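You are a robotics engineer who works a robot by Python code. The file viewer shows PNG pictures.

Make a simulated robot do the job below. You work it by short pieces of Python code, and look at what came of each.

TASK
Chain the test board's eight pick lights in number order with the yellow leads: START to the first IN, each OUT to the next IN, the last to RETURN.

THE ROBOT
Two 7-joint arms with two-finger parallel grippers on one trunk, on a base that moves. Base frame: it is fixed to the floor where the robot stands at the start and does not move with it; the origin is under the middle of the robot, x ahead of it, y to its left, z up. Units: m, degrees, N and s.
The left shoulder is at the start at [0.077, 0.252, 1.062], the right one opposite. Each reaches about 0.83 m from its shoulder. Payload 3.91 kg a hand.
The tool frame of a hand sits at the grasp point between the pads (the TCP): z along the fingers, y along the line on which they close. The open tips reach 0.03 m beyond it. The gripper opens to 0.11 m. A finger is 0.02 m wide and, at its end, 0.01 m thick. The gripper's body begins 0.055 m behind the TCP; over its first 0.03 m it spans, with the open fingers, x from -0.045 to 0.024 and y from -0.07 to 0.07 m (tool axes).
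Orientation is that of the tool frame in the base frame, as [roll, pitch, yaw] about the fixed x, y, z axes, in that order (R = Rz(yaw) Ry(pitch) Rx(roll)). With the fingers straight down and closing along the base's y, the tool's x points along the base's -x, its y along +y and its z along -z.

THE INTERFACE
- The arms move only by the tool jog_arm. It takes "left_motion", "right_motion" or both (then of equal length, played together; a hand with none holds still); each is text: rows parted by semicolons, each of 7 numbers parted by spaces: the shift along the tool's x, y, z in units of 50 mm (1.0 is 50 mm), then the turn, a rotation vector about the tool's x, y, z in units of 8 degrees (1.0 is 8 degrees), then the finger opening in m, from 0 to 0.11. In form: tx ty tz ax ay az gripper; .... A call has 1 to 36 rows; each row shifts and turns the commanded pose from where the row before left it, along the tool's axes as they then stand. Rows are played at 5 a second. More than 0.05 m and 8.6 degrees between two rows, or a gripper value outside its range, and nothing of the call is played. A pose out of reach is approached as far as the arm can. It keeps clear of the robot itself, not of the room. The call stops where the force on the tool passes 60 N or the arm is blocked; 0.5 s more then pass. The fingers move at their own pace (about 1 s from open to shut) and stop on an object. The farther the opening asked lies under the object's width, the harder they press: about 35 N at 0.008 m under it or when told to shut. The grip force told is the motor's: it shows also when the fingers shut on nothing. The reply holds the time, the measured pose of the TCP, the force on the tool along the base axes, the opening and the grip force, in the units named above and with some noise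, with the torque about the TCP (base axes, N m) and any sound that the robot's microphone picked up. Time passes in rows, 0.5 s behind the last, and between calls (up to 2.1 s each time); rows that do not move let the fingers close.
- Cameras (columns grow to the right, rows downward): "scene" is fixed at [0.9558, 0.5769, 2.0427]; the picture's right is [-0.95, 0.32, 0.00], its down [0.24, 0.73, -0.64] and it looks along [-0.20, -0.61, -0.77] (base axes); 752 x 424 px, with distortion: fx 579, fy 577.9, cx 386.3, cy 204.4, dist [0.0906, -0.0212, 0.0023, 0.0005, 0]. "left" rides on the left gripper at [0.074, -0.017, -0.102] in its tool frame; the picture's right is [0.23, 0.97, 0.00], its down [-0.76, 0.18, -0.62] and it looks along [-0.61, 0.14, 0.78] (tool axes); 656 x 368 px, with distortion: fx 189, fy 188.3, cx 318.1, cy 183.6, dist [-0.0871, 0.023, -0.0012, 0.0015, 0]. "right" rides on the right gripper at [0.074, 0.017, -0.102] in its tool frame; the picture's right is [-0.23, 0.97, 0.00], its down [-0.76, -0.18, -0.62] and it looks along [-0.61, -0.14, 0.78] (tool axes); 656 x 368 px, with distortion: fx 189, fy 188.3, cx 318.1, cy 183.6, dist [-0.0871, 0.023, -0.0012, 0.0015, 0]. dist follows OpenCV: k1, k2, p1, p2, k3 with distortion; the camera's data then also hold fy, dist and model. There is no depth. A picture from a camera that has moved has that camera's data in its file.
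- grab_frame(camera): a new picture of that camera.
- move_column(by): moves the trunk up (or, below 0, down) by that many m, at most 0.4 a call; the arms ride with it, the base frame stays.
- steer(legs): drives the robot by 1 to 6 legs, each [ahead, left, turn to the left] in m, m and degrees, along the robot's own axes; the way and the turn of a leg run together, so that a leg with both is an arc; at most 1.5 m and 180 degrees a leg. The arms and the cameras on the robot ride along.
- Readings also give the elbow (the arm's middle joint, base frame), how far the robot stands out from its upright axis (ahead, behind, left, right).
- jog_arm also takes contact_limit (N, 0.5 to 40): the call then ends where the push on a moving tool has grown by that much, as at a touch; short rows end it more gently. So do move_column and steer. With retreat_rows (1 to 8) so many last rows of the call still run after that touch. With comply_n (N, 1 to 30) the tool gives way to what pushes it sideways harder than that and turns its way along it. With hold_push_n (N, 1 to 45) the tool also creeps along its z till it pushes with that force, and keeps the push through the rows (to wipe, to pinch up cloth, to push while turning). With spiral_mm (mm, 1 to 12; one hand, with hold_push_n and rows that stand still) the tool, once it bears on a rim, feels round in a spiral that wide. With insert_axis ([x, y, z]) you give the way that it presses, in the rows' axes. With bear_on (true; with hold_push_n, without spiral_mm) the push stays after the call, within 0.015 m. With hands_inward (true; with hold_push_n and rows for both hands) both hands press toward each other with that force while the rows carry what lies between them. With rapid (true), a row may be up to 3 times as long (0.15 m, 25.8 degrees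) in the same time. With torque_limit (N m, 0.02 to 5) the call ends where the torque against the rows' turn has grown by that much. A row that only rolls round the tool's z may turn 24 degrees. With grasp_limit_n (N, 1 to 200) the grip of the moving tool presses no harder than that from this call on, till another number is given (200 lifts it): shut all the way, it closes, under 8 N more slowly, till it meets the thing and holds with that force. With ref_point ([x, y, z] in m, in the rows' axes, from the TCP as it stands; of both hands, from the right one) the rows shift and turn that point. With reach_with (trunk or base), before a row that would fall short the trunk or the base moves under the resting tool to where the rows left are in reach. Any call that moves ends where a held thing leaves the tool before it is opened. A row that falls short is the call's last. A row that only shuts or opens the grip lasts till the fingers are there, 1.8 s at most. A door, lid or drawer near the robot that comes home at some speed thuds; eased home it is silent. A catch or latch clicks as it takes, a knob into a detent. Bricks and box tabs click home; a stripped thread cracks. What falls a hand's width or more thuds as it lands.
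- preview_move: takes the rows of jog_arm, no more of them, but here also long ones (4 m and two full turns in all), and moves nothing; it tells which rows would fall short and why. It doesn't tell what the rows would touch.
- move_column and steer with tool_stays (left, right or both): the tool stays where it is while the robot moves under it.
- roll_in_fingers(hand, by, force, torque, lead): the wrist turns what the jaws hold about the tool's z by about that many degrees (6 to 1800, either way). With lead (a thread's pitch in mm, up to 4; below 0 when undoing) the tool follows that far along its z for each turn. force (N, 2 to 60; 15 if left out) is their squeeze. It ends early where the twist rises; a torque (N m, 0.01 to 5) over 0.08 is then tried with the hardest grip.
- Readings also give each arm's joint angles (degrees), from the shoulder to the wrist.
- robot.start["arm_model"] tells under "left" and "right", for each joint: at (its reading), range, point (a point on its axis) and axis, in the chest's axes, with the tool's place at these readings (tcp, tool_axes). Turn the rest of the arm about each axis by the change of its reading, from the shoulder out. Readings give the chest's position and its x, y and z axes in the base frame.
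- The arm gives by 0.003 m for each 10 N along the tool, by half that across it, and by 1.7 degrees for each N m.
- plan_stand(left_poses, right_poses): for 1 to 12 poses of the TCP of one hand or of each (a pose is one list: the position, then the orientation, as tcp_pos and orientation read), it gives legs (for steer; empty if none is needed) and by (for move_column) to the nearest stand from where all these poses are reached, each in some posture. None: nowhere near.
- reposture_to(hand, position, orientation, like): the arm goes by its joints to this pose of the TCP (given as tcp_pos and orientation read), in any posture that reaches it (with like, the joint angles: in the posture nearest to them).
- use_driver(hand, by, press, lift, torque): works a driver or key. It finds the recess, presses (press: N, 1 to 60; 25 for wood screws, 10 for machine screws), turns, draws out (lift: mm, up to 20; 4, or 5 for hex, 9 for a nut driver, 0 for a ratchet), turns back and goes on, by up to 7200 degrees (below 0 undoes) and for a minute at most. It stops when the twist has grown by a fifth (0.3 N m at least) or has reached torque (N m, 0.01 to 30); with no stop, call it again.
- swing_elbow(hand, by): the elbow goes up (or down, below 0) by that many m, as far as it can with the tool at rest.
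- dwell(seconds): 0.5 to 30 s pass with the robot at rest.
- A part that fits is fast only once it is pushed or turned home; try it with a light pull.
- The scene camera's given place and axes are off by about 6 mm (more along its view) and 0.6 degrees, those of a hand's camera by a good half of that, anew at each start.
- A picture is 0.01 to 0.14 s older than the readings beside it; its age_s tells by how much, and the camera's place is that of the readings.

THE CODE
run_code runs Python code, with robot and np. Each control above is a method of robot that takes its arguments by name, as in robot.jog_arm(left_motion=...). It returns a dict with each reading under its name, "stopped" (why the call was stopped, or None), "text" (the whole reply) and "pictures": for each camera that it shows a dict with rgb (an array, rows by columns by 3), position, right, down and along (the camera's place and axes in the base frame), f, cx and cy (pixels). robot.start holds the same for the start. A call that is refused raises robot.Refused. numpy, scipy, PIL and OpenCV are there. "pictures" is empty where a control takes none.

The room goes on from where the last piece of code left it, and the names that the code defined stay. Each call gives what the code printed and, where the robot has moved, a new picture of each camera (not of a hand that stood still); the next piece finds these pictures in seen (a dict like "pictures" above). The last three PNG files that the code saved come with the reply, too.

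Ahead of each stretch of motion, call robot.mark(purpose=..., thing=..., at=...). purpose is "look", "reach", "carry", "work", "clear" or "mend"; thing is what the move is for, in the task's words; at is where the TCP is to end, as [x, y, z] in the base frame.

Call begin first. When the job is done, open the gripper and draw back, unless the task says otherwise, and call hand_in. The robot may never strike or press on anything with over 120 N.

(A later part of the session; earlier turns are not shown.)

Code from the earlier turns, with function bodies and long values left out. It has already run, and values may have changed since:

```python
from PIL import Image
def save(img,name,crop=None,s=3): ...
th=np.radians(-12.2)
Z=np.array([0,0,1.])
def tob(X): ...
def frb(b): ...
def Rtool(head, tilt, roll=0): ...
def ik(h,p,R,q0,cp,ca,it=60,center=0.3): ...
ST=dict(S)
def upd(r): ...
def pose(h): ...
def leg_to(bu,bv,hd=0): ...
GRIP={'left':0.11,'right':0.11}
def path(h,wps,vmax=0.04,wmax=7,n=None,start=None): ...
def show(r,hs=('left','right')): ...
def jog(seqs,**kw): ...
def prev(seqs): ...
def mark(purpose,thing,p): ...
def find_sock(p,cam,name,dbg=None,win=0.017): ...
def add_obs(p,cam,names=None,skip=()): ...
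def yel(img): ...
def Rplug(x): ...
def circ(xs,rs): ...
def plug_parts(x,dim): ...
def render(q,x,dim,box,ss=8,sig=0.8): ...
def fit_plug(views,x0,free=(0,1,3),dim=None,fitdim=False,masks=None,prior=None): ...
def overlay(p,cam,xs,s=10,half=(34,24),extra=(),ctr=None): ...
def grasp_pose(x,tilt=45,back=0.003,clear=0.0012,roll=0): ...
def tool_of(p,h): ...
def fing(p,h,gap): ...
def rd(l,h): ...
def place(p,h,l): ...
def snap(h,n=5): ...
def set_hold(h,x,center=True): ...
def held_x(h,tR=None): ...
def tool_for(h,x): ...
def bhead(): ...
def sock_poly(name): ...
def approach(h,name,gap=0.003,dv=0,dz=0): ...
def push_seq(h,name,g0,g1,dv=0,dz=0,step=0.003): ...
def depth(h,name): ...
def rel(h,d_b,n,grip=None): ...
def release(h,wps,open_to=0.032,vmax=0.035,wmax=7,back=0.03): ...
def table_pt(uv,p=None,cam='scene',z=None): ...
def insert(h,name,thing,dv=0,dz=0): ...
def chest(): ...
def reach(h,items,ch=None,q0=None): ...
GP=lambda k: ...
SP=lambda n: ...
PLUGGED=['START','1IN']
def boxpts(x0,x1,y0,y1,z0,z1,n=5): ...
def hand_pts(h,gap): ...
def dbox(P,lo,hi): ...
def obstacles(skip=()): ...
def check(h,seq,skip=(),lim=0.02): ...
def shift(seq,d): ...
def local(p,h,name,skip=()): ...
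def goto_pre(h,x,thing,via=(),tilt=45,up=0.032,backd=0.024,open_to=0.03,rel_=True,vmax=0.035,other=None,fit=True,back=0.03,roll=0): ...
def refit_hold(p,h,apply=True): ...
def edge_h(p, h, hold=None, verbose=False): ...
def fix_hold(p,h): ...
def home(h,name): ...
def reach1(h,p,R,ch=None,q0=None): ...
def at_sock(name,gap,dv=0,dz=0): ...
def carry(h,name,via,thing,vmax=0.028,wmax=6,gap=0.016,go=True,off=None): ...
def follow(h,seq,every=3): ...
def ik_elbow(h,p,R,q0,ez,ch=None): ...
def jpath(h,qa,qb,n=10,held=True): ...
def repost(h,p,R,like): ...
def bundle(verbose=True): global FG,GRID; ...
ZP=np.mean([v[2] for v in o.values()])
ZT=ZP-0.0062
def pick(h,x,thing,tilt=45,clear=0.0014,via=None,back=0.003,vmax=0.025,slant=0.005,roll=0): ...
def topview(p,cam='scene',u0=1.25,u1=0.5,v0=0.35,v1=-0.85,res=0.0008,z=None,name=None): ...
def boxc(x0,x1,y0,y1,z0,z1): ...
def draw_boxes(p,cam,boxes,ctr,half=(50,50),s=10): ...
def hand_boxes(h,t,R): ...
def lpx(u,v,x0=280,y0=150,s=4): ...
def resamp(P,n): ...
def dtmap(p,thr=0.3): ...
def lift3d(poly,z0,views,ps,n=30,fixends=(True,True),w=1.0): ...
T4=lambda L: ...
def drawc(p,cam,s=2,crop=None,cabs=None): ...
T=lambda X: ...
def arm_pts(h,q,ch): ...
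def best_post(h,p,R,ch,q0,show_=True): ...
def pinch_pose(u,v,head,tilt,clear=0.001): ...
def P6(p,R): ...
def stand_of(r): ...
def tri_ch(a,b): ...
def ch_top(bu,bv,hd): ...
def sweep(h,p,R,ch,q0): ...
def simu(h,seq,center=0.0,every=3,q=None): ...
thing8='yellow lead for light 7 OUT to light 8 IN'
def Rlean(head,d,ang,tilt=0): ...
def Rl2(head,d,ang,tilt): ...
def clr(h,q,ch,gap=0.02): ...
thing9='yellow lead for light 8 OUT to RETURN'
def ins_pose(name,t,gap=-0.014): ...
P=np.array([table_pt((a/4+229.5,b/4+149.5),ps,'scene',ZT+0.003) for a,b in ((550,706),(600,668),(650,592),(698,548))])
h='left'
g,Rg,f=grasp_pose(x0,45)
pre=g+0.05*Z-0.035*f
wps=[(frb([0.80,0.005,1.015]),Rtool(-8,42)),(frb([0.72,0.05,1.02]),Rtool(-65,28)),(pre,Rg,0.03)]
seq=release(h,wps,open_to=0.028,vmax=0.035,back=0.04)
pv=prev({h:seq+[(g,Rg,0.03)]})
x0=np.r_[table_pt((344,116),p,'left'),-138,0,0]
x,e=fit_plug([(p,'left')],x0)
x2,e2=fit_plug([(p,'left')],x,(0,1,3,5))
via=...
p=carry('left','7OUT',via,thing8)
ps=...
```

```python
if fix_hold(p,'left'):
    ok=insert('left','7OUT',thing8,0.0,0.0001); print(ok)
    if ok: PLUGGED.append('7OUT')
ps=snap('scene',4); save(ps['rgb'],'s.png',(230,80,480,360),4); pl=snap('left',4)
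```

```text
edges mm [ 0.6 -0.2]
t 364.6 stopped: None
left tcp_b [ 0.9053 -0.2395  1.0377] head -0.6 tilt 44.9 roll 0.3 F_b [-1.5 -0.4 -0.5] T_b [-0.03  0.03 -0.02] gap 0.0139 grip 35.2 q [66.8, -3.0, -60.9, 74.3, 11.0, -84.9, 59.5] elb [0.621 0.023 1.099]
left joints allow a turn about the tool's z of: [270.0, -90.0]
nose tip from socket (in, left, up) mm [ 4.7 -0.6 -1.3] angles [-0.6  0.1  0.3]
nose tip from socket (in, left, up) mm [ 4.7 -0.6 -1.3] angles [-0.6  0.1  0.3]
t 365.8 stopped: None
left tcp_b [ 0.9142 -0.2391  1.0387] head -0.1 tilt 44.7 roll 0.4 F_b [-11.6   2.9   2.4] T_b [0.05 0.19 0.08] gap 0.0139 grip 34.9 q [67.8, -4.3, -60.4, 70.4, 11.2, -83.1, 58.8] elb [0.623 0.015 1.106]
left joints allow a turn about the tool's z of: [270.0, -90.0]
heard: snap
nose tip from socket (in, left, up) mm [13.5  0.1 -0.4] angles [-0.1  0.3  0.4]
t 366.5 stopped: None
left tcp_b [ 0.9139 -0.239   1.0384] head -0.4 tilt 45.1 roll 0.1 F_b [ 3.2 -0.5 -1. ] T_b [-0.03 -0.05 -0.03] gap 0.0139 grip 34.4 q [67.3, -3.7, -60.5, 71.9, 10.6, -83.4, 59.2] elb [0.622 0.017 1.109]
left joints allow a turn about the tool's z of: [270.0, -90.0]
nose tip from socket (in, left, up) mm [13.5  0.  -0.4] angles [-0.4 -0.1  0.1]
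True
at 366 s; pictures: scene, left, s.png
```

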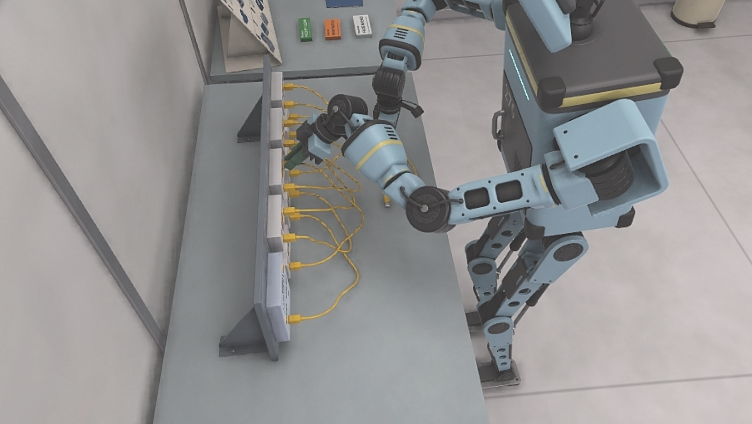

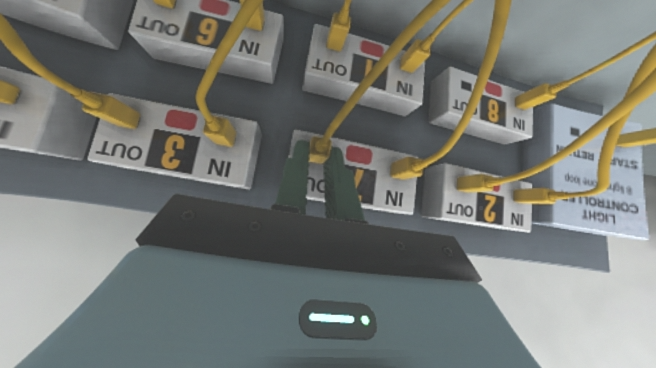

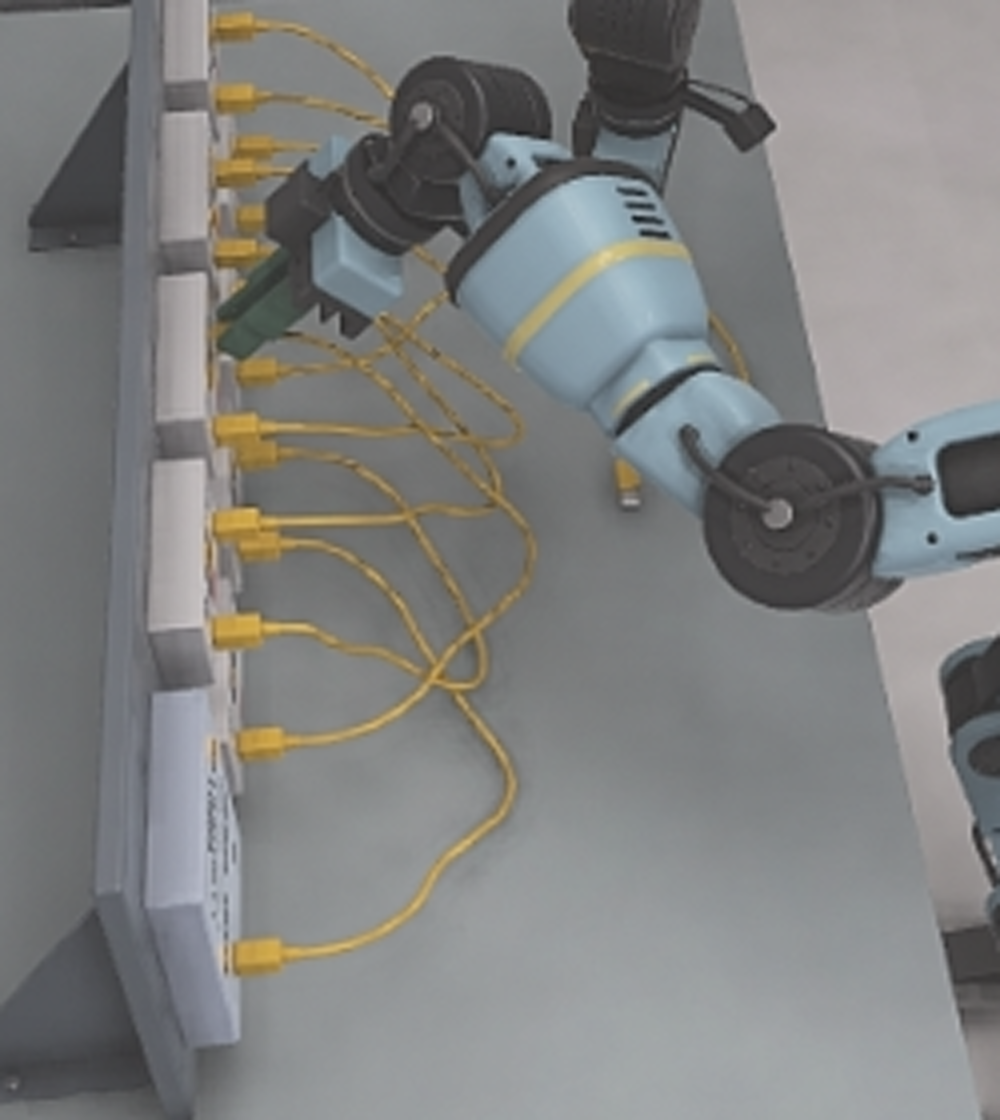

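```python
seqL=release('left',[(frb([0.82,-0.17,1.125]),Rtool(-8,42)),(frb([0.75,0.05,1.16]),Rtool(-25,42)),(frb([0.69,0.21,1.15]),Rtool(-40,45),0.03)],open_to=0.028,vmax=0.04,back=0.03)
up=[(frb([0.657,-0.425,0.935]),Rlean(-15,-90,2)),(frb([0.66,-0.345,1.025]),Rlean(-12,-88,4)),(frb([0.66,-0.26,1.11]),Rlean(-10,-60,6)),(frb([0.658,-0.19,1.165]),Rlean(-8,0,10)),(frb([0.658,-0.115,1.172]),Rlean(-8,15,12))]
seqR=path('right',up,vmax=0.028,wmax=6); pR,RR=pose('right'); seqR=[(pR,RR,0.0)]*4+seqR
print(len(seqL),len(seqR),GRIP)
def arms_gap(seqs):
    n=max(len(s) for s in seqs.values()); ch=chest(); q={h:np.array(ST[h+'_joint angles']) for h in seqs}; out=[]
    for i in range(n):
        P={}
        for h,s in seqs.items():
            p_,R_,g_=s[min(i,len(s)-1)]; q[h]=ik(h,p_,R_,q[h],*ch,it=12,center=0)[0]
            pos,Rt,pts,fore,drum=arm_pts(h,q[h],ch); P[h]=np.vstack([fore[::5],drum]+[v@Rt.T+pos for v in hand_pts(h,0.02).values()])
        from scipy.spatial import cKDTree
        out.append(cKDTree(P['left']).query(P['right'])[0].min())
    return np.round(out,2)
print(arms_gap({'left':seqL,'right':seqR})); simu('right',seqR,every=5); simu('left',seqL,every=5); check('left',seqL[1:]); pv=prev({'left':seqL,'right':seqR})
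```

```text
16 23 {'left': 0.0, 'right': 0.0}
[0.17 0.17 0.18 0.2  0.22 0.23 0.24 0.26 0.28 0.29 0.31 0.33 0.35 0.36 0.38 0.38 0.36 0.35 0.33 0.3  0.28 0.25 0.24]
0 0.0 [  81.   58. -106.  116.   69.  -68.   79.] tcp [ 0.656 -0.465  0.877] elb [ 0.505 -0.701  1.194] fore 0.253
5 0.0 [  85.   55. -105.  120.   70.  -73.   83.] tcp [ 0.657 -0.443  0.911] elb [ 0.518 -0.694  1.205] fore 0.256
10 0.0 [ 94.  42. -98. 123.  82. -87.  93.] tcp [ 0.66  -0.357  1.012] elb [ 0.579 -0.64   1.242] fore 0.266
15 0.0 [104.  25. -90. 118.  94. -95. 101.] tcp [ 0.66  -0.264  1.107] elb [ 0.627 -0.555  1.294] fore 0.308
20 0.0 [110.  10. -84. 109.  93. -93. 107.] tcp [ 0.658 -0.153  1.17 ] elb [ 0.643 -0.466  1.332] fore 0.344
22 0.0 [110.   4. -84. 104.  92. -92. 107.] tcp [ 0.658 -0.115  1.172] elb [ 0.644 -0.432  1.334] fore 0.344
{}
0 0.0 [ 67.  -4. -60.  72.  11. -83.  59.] tcp [ 0.914 -0.239  1.038] elb [0.622 0.019 1.106] fore 0.151
5 0.0 [  65.   14.  -51.  113.   26. -106.   52.] tcp [ 0.808 -0.146  1.133] elb [0.618 0.123 1.098] fore 0.245
10 0.0 [ 50.  47. -23. 133.  57. -96.  31.] tcp [0.752 0.044 1.16 ] elb [0.517 0.302 1.105] fore 0.315
15 0.0 [ -0.  61.  33. 127.  90. -82. -13.] tcp [0.69 0.21 1.15] elb [0.343 0.371 1.111] fore 0.405
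{('finger', 'board'): (0.002, 0)}
close: {('finger', 'mods'): (0.0176, 0), ('finger', '7OUT'): (0.0065, 0)}
23 rows: every row is in reach
at 366 s; pictures: scene
```

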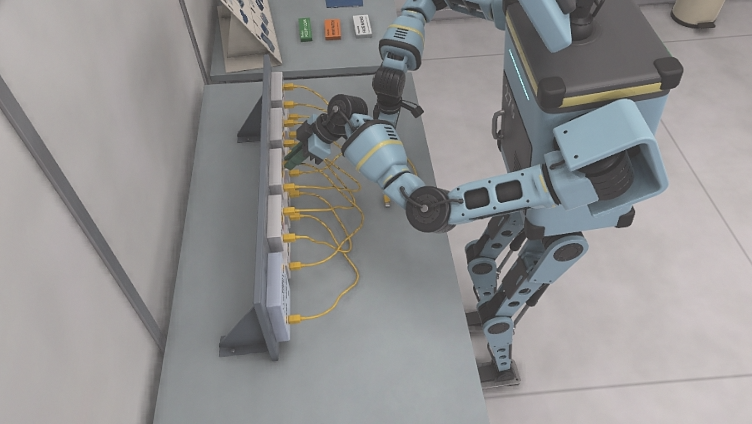

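```python
seqR=seqR[3:]
print(arms_gap({'left':seqL,'right':seqR}).min())
mark('carry',thing9,frb([0.655,-0.135,0.876])); r=jog({'left':seqL,'right':seqR})
if r['stopped'] is None and 0.002<ST['right_finger_gap']<0.005:
    leg=leg_to(0.32,0.04,0); print(leg)
    r=upd(robot.steer(legs=[leg])); show(r)
    print(tob(np.r_[ST['robot x, y, heading'][:2],0]),ST['robot x, y, heading'][2]-np.degrees(th))
ps=snap('scene',1); pr=snap('right',1); save(ps['rgb'],'s.png',(230,80,480,360),4)
```

```text
0.15
t 371.2 stopped: None
left tcp_b [0.6879 0.2111 1.1516] head -40.0 tilt 44.9 roll -0.1 F_b [ 0.2 -0.1 -0.7] T_b [ 0.01  0.02 -0.04] gap 0.0298 grip 0.2 q [3.2, 58.7, 32.6, 126.7, 88.8, -85.3, -13.2] elb [0.349 0.364 1.095]
right tcp_b [ 0.6589 -0.1137  1.1711] head -7.8 tilt 11.1 roll 4.6 F_b [-0.7  0.1 -0.2] T_b [-0.01  0.01  0.02] gap 0.0037 grip 34.8 q [110.1, 3.9, -84.6, 104.1, 91.9, -91.9, 107.6] elb [ 0.645 -0.431  1.336]
left joints allow a turn about the tool's z of: [150.0, -180.0]
right joints allow a turn about the tool's z of: [60.0, -270.0]
[-0.002767088904461558, 0.21863752318214943, 1.3000000000000007]
t 374.4 stopped: None
left tcp_b [0.6803 0.4375 1.1505] head -38.8 tilt 44.9 roll -0.1 F_b [-0.9  0.1  0.2] T_b [ 0.01 -0.01 -0.04] gap 0.0298 grip 0.1 q [3.2, 58.6, 32.6, 126.7, 88.8, -85.3, -13.2] elb [0.337 0.584 1.1  ]
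right tcp_b [0.6574 0.1118 1.1719] head -6.5 tilt 11.1 roll 4.6 F_b [ 0.1  0.8 -0.9] T_b [0.01 0.   0.01] gap 0.0037 grip 35.1 q [110.1, 4.0, -84.6, 104.2, 91.9, -91.8, 107.6] elb [ 0.648 -0.204  1.335]
[0.3198 0.0395 0.    ] -0.40000000000000036
at 376 s; pictures: scene, right, left, s.png
```

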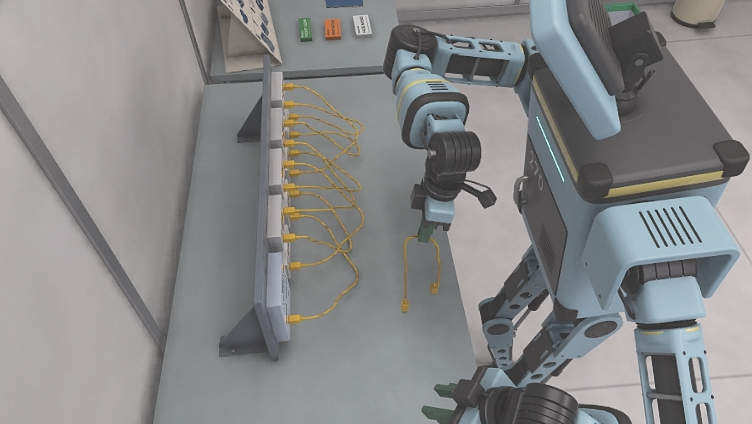

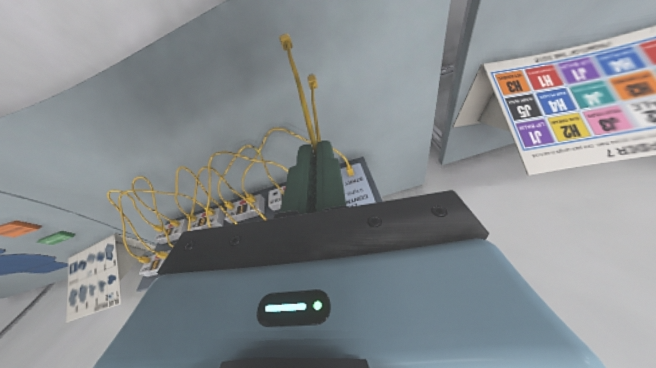

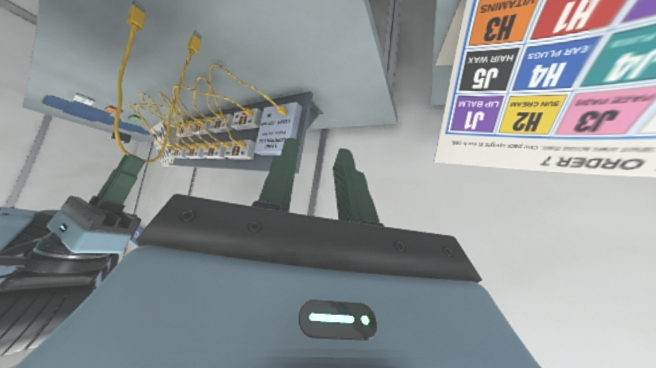

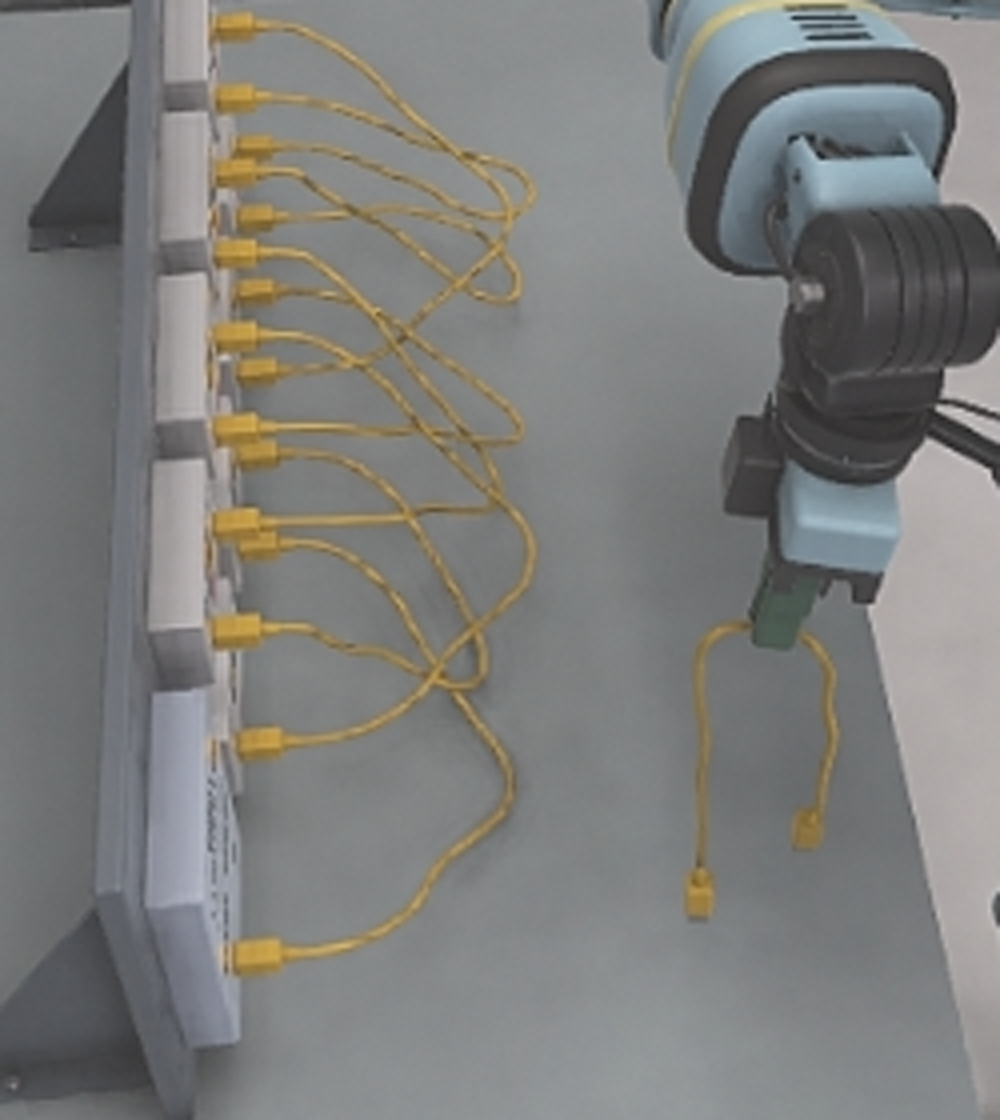

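```python
pl=snap('left',2)
T5=lambda L:[((a+.5)/4-.5+230,(b+.5)/4-.5+80) for a,b in L]
TR2={'I':(T5([(284,743),(350,737),(400,715),(440,675),(480,630),(520,590),(532,550),(510,510),(460,465),(410,410),(360,362),(310,338),(258,336)]),[.9057,.90,.91,.93,.965,1.0,1.0156]),
'C':(T5([(262,630),(305,630),(345,647),(390,654),(430,677),(465,687),(484,665),(470,615),(440,560),(405,505),(360,466),(320,455),(280,453)]),[1.0156,.98,.91,.865,.865,.89,.9057]),
'A':(T5([(258,253),(305,260),(350,293),(400,355),(450,420),(485,465),(497,500),(470,510),(430,510),(390,520),(330,522),(262,522)]),[1.0156,1.0,.96,.92,.95,1.0,1.0156]),
'B':(T5([(284,955),(350,948),(405,915),(440,865),(495,820),(513,775),(490,735),(450,680),(410,615),(375,572),(330,547),(282,543)]),[.9217,.90,.86,.846,.85,.88,.9057])}
C2={}
for k,(poly,z0) in TR2.items():
    C2[k],L,c=lift3d(poly,z0,[(pl,'left'),(pr,'right')],ps); print(k,round(L,3),round(c,1)); print(C2[k][::3].round(3).tolist())
Image.fromarray(np.vstack([drawc(pl,'left',6,(130,40,330,180),C2),drawc(pr,'right',6,(170,110,370,240),C2)])).save('l.png')
lay=[(frb([0.675,0.112,1.135]),Rlean(-8,-20,9)),(frb([0.675,0.062,1.095]),Rlean(-10,-70,7)),(frb([0.67,-0.02,1.02]),Rlean(-12,-88,5)),(frb([0.662,-0.10,0.935]),Rlean(-16,-90,2)),(frb([0.656,-0.138,0.876]),Rtool(-19,-1))]
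seq=path('right',lay,vmax=0.024,wmax=6); simu('right',seq,every=6); check('right',seq); pv=prev({'right':seq})
if 'every row is in reach' in pv['text']:
    mark('carry',thing9,seq[-1][0]); r=jog({'right':seq})
    ps=snap('scene',3); save(ps['rgb'],'s.png',(230,120,480,400),4)
```

```text
I 0.452 25.2
[[0.92, -0.012, 0.906], [0.879, -0.021, 0.893], [0.841, -0.042, 0.894], [0.81, -0.078, 0.897], [0.775, -0.115, 0.894], [0.767, -0.16, 0.906], [0.797, -0.185, 0.931], [0.825, -0.207, 0.959], [0.853, -0.233, 0.983], [0.891, -0.246, 1.004]]
C 0.444 25.1
[[0.92, -0.013, 1.016], [0.893, -0.043, 0.965], [0.863, -0.054, 0.93], [0.834, -0.058, 0.895], [0.803, -0.083, 0.856], [0.804, -0.126, 0.858], [0.819, -0.158, 0.874], [0.835, -0.19, 0.888], [0.859, -0.22, 0.899], [0.893, -0.236, 0.905]]
A 0.442 22.1
[[0.918, -0.312, 1.016], [0.882, -0.311, 1.0], [0.855, -0.29, 0.981], [0.834, -0.265, 0.959], [0.813, -0.243, 0.933], [0.792, -0.217, 0.914], [0.788, -0.15, 0.94], [0.826, -0.122, 0.975], [0.862, -0.102, 0.992], [0.897, -0.095, 1.008]]
B 0.448 11.8
[[0.922, 0.136, 0.922], [0.886, 0.128, 0.909], [0.855, 0.101, 0.894], [0.83, 0.057, 0.874], [0.797, 0.016, 0.851], [0.794, -0.031, 0.847], [0.816, -0.066, 0.861], [0.835, -0.099, 0.879], [0.856, -0.133, 0.896], [0.89, -0.157, 0.906]]
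0 0.0 [109.   3. -86. 102.  92. -92. 106.] tcp [0.664 0.112 1.161] elb [ 0.65 -0.2   1.33] fore 0.337
6 0.0 [101.  14. -95. 107.  91. -91. 104.] tcp [0.674 0.025 1.062] elb [ 0.653 -0.263  1.275] fore 0.270
12 0.0 [  92.   32. -103.  117.   78.  -81.  102.] tcp [ 0.665 -0.077  0.962] elb [ 0.619 -0.364  1.222] fore 0.237
17 0.0 [  83.   42. -109.  115.   68.  -70.   98.] tcp [ 0.656 -0.138  0.876] elb [ 0.579 -0.413  1.183] fore 0.234
{}
close: {('finger', 'table'): (0.0048, 17)}
18 rows: every row is in reach
t 385.4 stopped: None
right tcp_b [ 0.6553 -0.1379  0.875 ] head -19.1 tilt -0.9 roll -0.0 F_b [0.4 1.1 0.3] T_b [ 0.01 -0.01 -0.01] gap 0.0037 grip 34.9 q [82.6, 41.9, -108.5, 115.6, 67.4, -70.0, 98.4] elb [ 0.579 -0.414  1.181]
right joints allow a turn about the tool's z of: [80.0, -280.0]
at 385 s; pictures: scene, right, l.png, s.png
```

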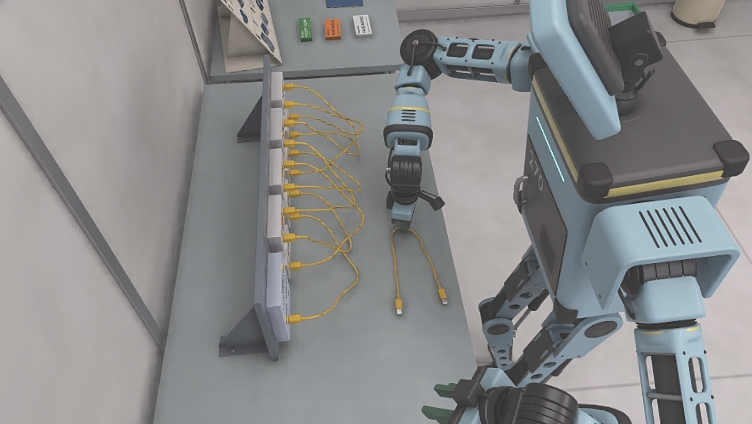

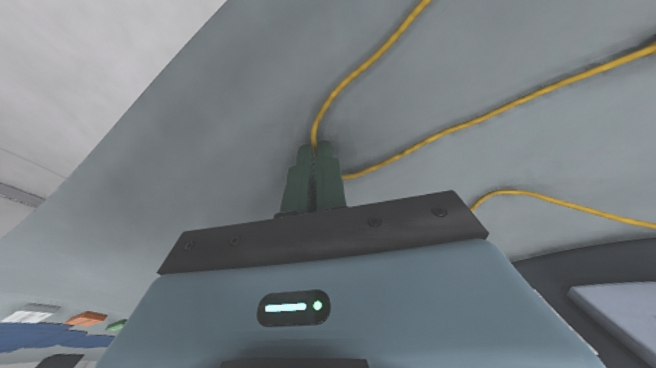

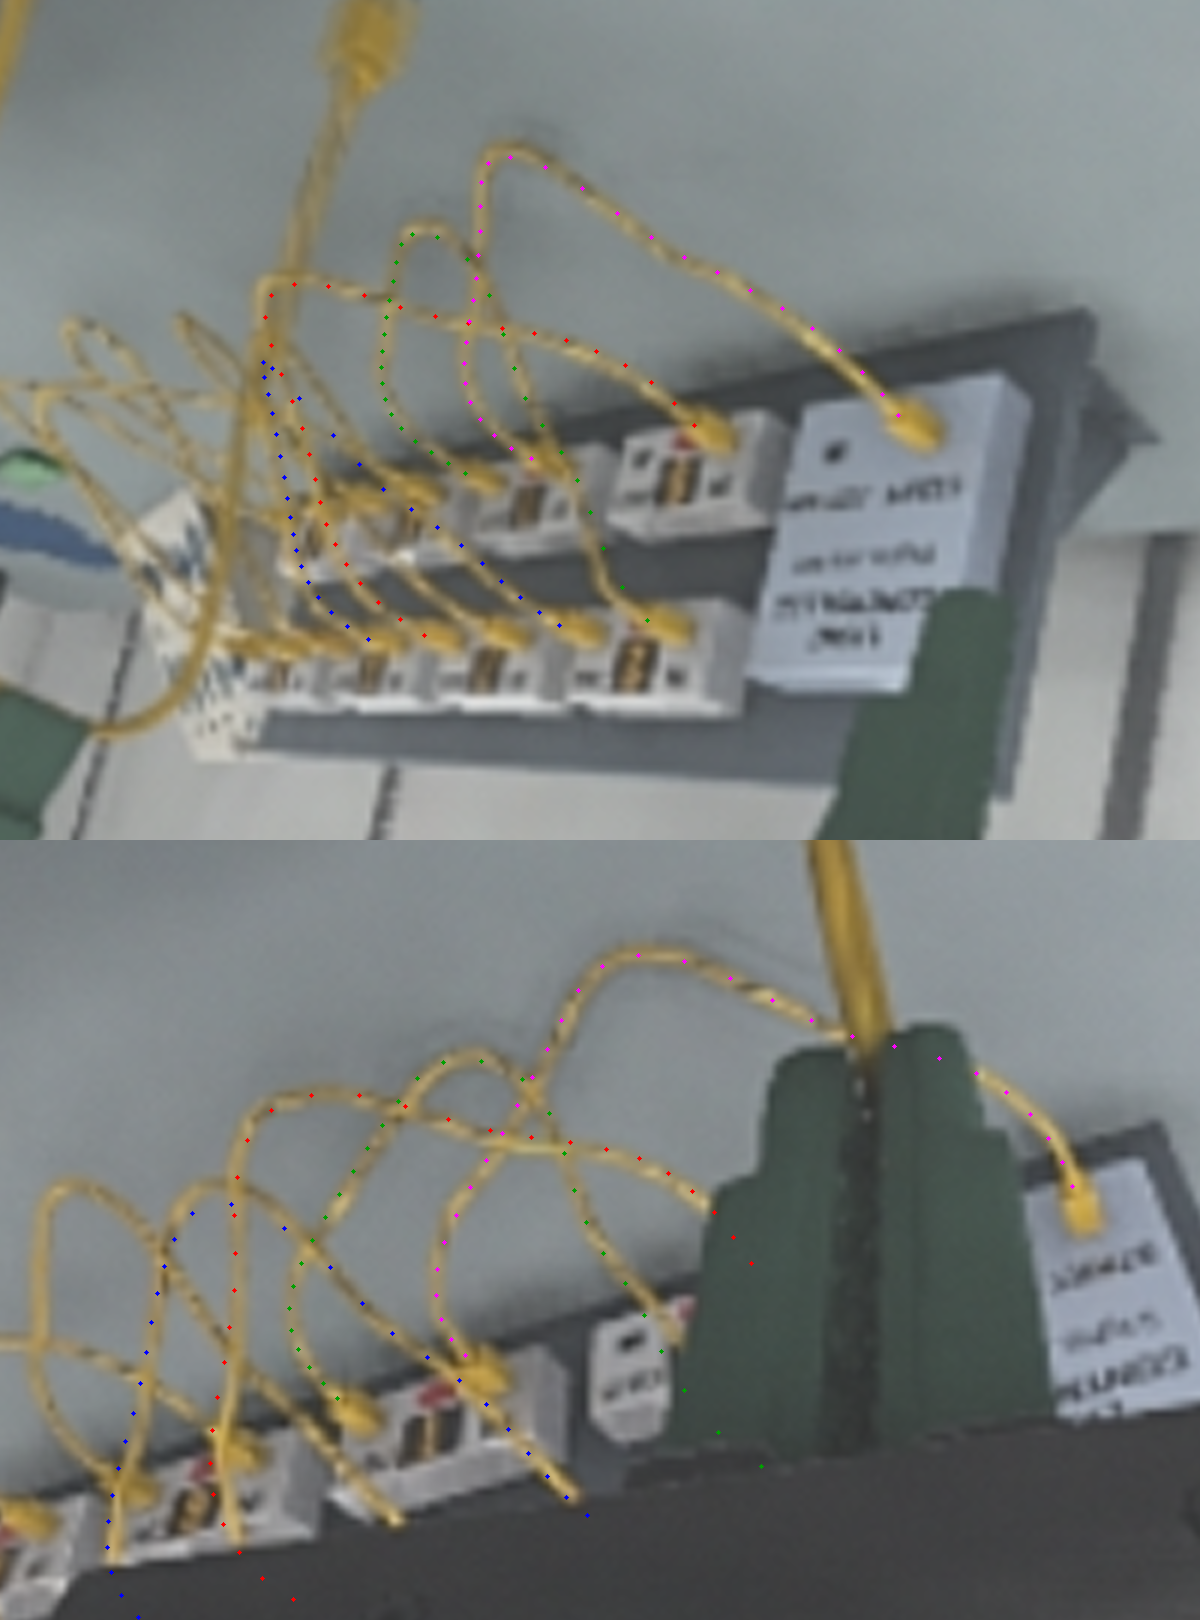

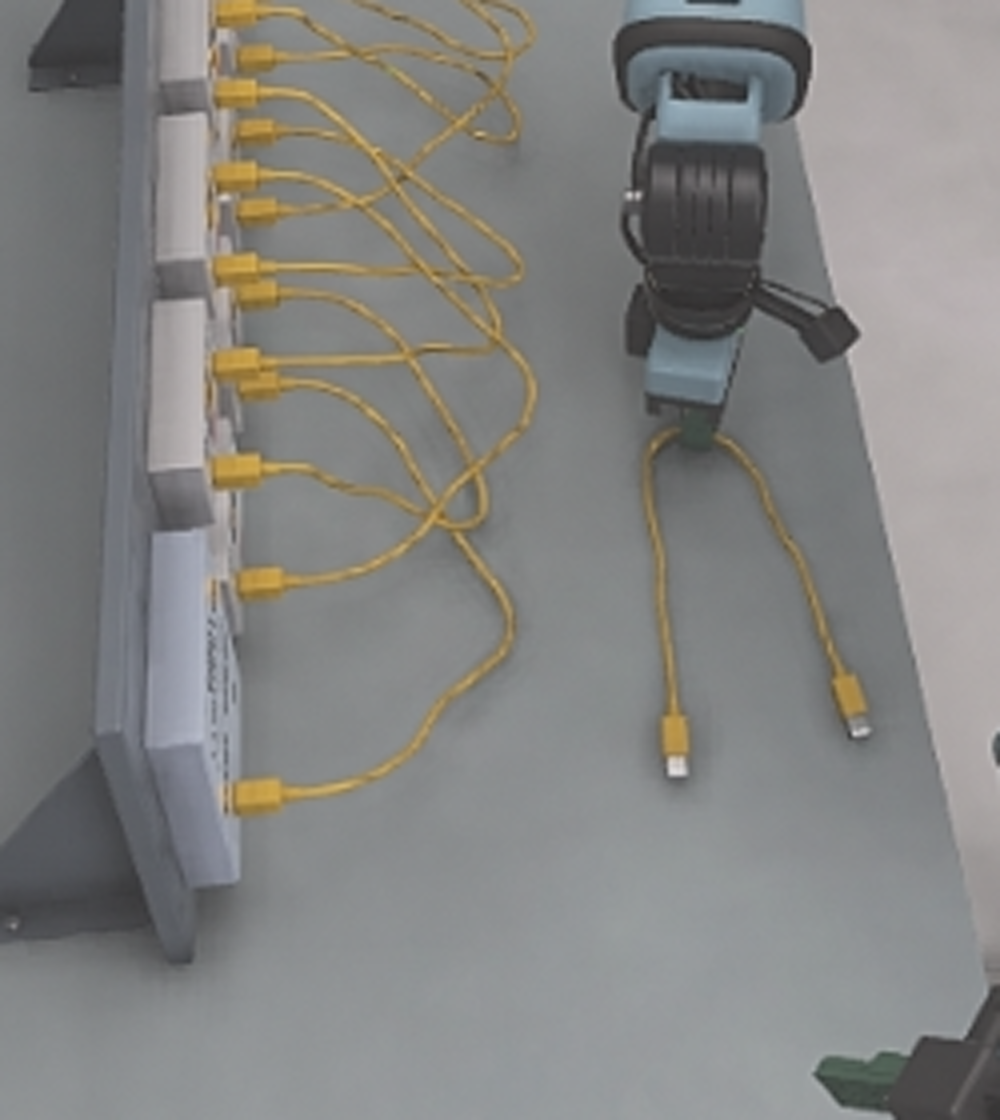

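```python
h='right'; xH=[]
for uv,hd in (((675/4+229.5,737/4+119.5),80),((849/4+229.5,693/4+119.5),100)):
    xx,e=fit_plug([(ps,'scene')],np.r_[table_pt(uv,ps),hd,0,0]); xH.append(xx); print(xx,e)
g,Rg,f=grasp_pose(xH[0],50); pre=g+0.032*Z-0.024*f
p_,R_=pose(h)
wps=[(p_+frb([0,0.004,0.045]),R_,0.02),(frb([0.668,-0.07,0.97]),Rtool(22,14),0.03),(frb([0.686,0.005,0.95]),Rtool(62,38)),(pre,Rg,0.03)]
seq=[(p_,R_,0.02)]+path(h,wps,vmax=0.035,start=(p_,R_,0.02))
simu(h,seq+[(g,Rg,0.03)],every=4); check(h,seq); pv=prev({h:seq+[(g,Rg,0.03)]})
if 'every row is in reach' in pv['text']:
    mark('reach',thing9,g); r=jog({h:seq})
    p=snap(h); x,e=fit_plug([(p,h)],xH[0]); x2,e2=fit_plug([(p,h)],x,(0,1,3,5)); print(x,e,x2,e2)
    Image.fromarray(overlay(p,h,[x],s=10,half=(50,40))).save('a.png')
```

```text
[ 0.7013  0.0838  0.8472 85.9207  0.      0.    ] 0.0618662
[ 0.5951  0.0686  0.8472 97.926   0.      0.    ] 0.075540476
0 0.0 [  83.   42. -108.  115.   68.  -70.   98.] tcp [ 0.655 -0.138  0.875] elb [ 0.579 -0.414  1.181] fore 0.235
4 0.0 [  91.   41. -106.  124.   70.  -75.   91.] tcp [ 0.658 -0.116  0.949] elb [ 0.589 -0.412  1.22 ] fore 0.256
8 0.0 [  94.   36. -107.  126.   62.  -72.   74.] tcp [ 0.668 -0.07   0.97 ] elb [ 0.608 -0.385  1.233] fore 0.270
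12 0.0 [  91.   37. -109.  126.   49.  -55.   57.] tcp [ 0.678 -0.024  0.962] elb [ 0.604 -0.389  1.217] fore 0.268
16 0.0 [  89.   35. -115.  117.   47.  -28.   33.] tcp [0.69  0.018 0.938] elb [ 0.607 -0.381  1.206] fore 0.237
20 0.0 [  91.   19. -132.   96.   59.    2.   17.] tcp [0.7   0.064 0.869] elb [ 0.641 -0.3    1.203] fore 0.195
{}
close: {('finger', 'table'): (0.0039, 0)}
21 rows: every row is in reach
t 390.3 stopped: None
right tcp_b [0.6986 0.0386 0.9019] head 86.0 tilt 50.0 roll -0.1 F_b [ 0.3 -0.1 -0.9] T_b [-0.02 -0.    0.04] gap 0.0293 grip 0.0 q [97.7, 22.9, -134.5, 103.0, 59.8, 3.2, 17.1] elb [ 0.64  -0.32   1.238]
right joints allow a turn about the tool's z of: [170.0, -320.0]
[ 0.7004  0.0848  0.8472 84.8495  0.      0.    ] 0.15753831 [ 0.7004  0.0848  0.8472 85.1156  0.     -5.4126] 0.15483019
at 390 s; pictures: scene, right, a.png
```

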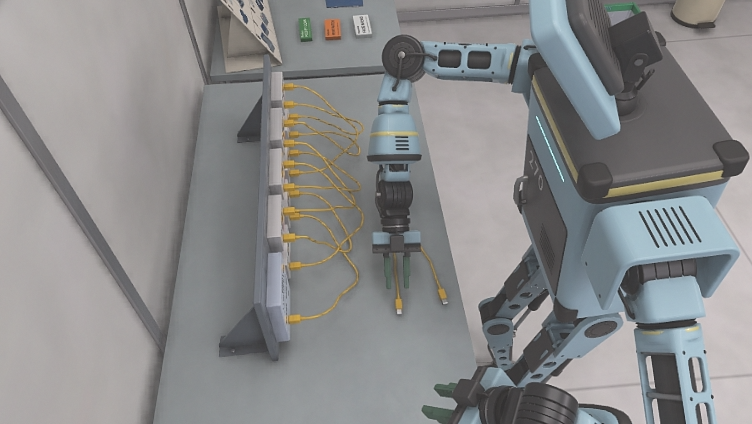

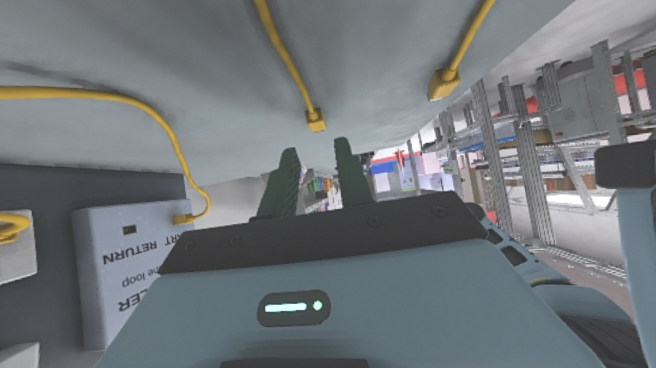

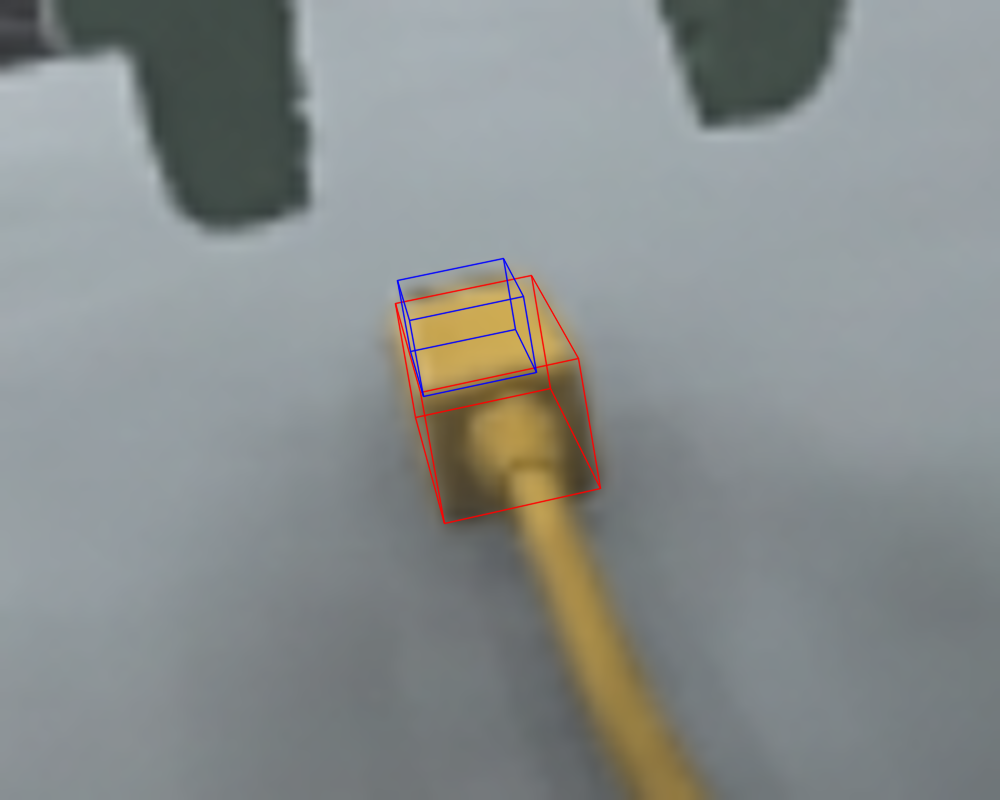

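```python
ok=pick('right',x,thing9,tilt=50,slant=0.008,back=0.001); print(ok)
via=[[0.706,0.08,0.875,80],[0.735,0.03,0.912,50],[0.785,-0.058,0.934,18],[0.835,-0.085,0.928,3],[0.876,-0.087,0.908,0]]
if ok:
    pr=snap('right'); save(overlay(pr,'right',[held_x('right')]),'o.png',None,1); print(edge_h(pr,'right')*1000)
    carry('right','8OUT',via,thing9,go=False,vmax=0.02,wmax=5)
    simu('right',path('right',[tool_for('right',np.r_[w_,0,0]) for w_ in via]+[tool_for('right',at_sock('8OUT',-0.014))],vmax=0.02,wmax=5),every=3)
```

```text
t 392.2 stopped: None
right tcp_b [0.6994 0.0678 0.8688] head 84.8 tilt 49.9 roll 0.1 F_b [-0.1  0.1  0.6] T_b [ 0.04 -0.06  0.03] gap 0.0137 grip 35.2 q [88.7, 20.5, -128.0, 97.1, 58.2, -1.0, 15.5] elb [ 0.636 -0.306  1.192]
right joints allow a turn about the tool's z of: [200.0, -340.0]
hold [0.0057 0.     0.0277] FLAT
True
[ 0.2 -0.3]
close: {('finger', 'table'): (0.0115, 0)}
22 rows: every row is in reach
0 0.0 [  88.   23. -125.   99.   58.   -4.   15.] tcp [0.7   0.066 0.879] elb [ 0.633 -0.318  1.189] fore 0.202
3 0.0 [  74.   33. -102.  109.   42.  -26.   26.] tcp [0.709 0.05  0.915] elb [ 0.591 -0.371  1.136] fore 0.230
6 0.0 [ 65.  37. -91. 115.  27. -40.  40.] tcp [0.719 0.027 0.929] elb [ 0.563 -0.388  1.105] fore 0.255
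9 0.0 [ 60.  39. -85. 120.  18. -52.  52.] tcp [ 0.732 -0.003  0.942] elb [ 0.546 -0.397  1.09 ] fore 0.269
12 0.0 [ 57.  40. -80. 122.  13. -62.  62.] tcp [ 0.752 -0.042  0.953] elb [ 0.535 -0.405  1.086] fore 0.273
15 0.0 [ 56.  38. -77. 118.  10. -71.  69.] tcp [ 0.782 -0.073  0.955] elb [ 0.537 -0.397  1.079] fore 0.259
18 0.0 [ 57.  33. -74. 107.   8. -74.  73.] tcp [ 0.833 -0.086  0.942] elb [ 0.553 -0.368  1.072] fore 0.219
21 0.0 [ 59.  28. -74.  93.  10. -67.  72.] tcp [ 0.888 -0.088  0.928] elb [ 0.571 -0.343  1.075] fore 0.171
23 0.0 [ 61.  25. -73.  86.  12. -64.  70.] tcp [ 0.915 -0.089  0.928] elb [ 0.581 -0.33   1.08 ] fore 0.144
{('finger', 'board'): (0.0, 23)}
at 392 s; pictures: scene, right, o.png
```

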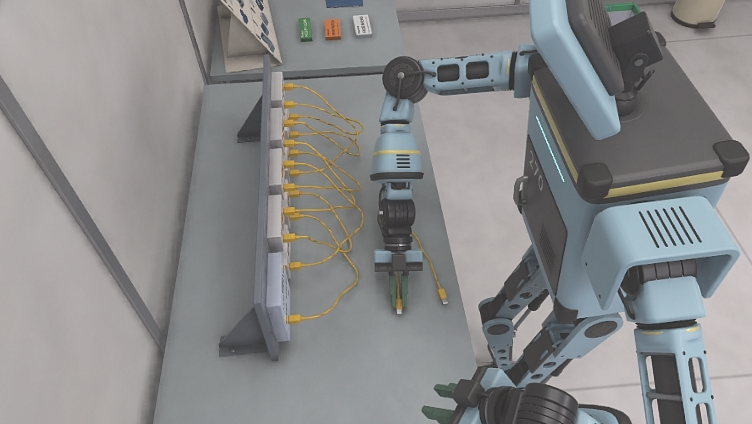

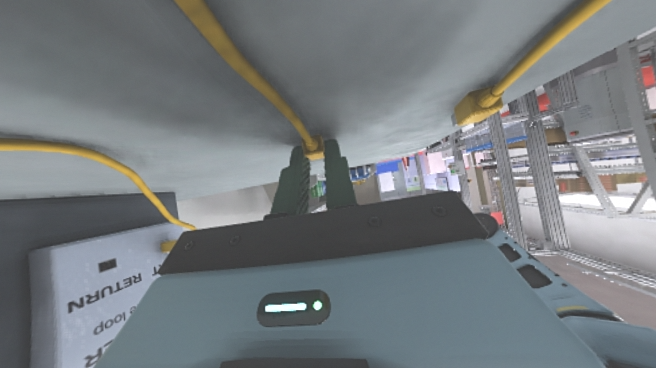

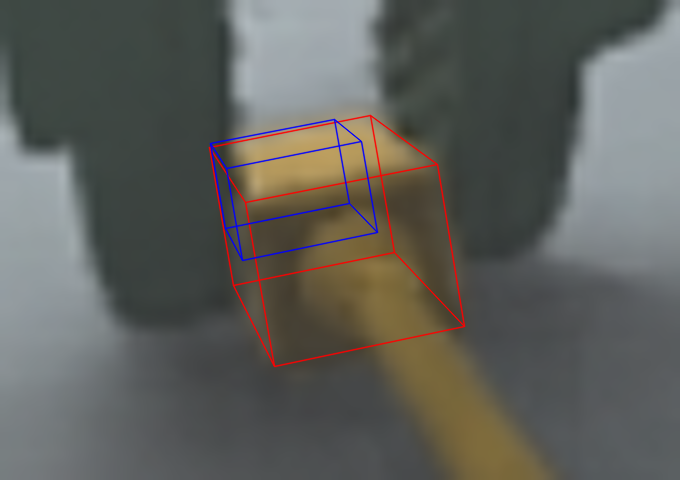

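```python
via=[[0.708,0.08,0.875,80],[0.75,0.042,0.912,52],[0.792,-0.048,0.934,20],[0.83,-0.084,0.93,4],[0.876,-0.087,0.908,0]]
p=carry('right','8OUT',via,thing9,vmax=0.018,wmax=5,gap=0.018)
if p is not None:
    dv,dz=local(p,'right','8OUT'); print(edge_h(p,'right')*1000)
    ps=snap('scene',3); save(ps['rgb'],'s.png',(230,120,480,400),4); save(p['rgb'][::-1,::-1].copy(),'l.png',None,2)
```

```text
close: {('finger', 'table'): (0.0101, 0)}
23 rows: every row is in reach
t 397.3 stopped: None
right tcp_b [ 0.8819 -0.0866  0.9209] head -0.4 tilt 50.0 roll 0.1 F_b [-0.1 -0.  -0.2] T_b [ 0.01 -0.02  0.01] gap 0.0137 grip 34.5 q [60.0, 28.1, -76.2, 93.3, 9.7, -66.8, 74.1] elb [ 0.573 -0.344  1.079]
right joints allow a turn about the tool's z of: [150.0, -300.0]
held [ 0.8995 -0.0867  0.8988 -0.4468 -0.0002  0.1286]
[('RETURN', [-0.3, -1.0])] -> [-0.23 -0.85]
[ 0.1 -0.9]
at 397 s; pictures: scene, right, a.png, s.png, l.png
```

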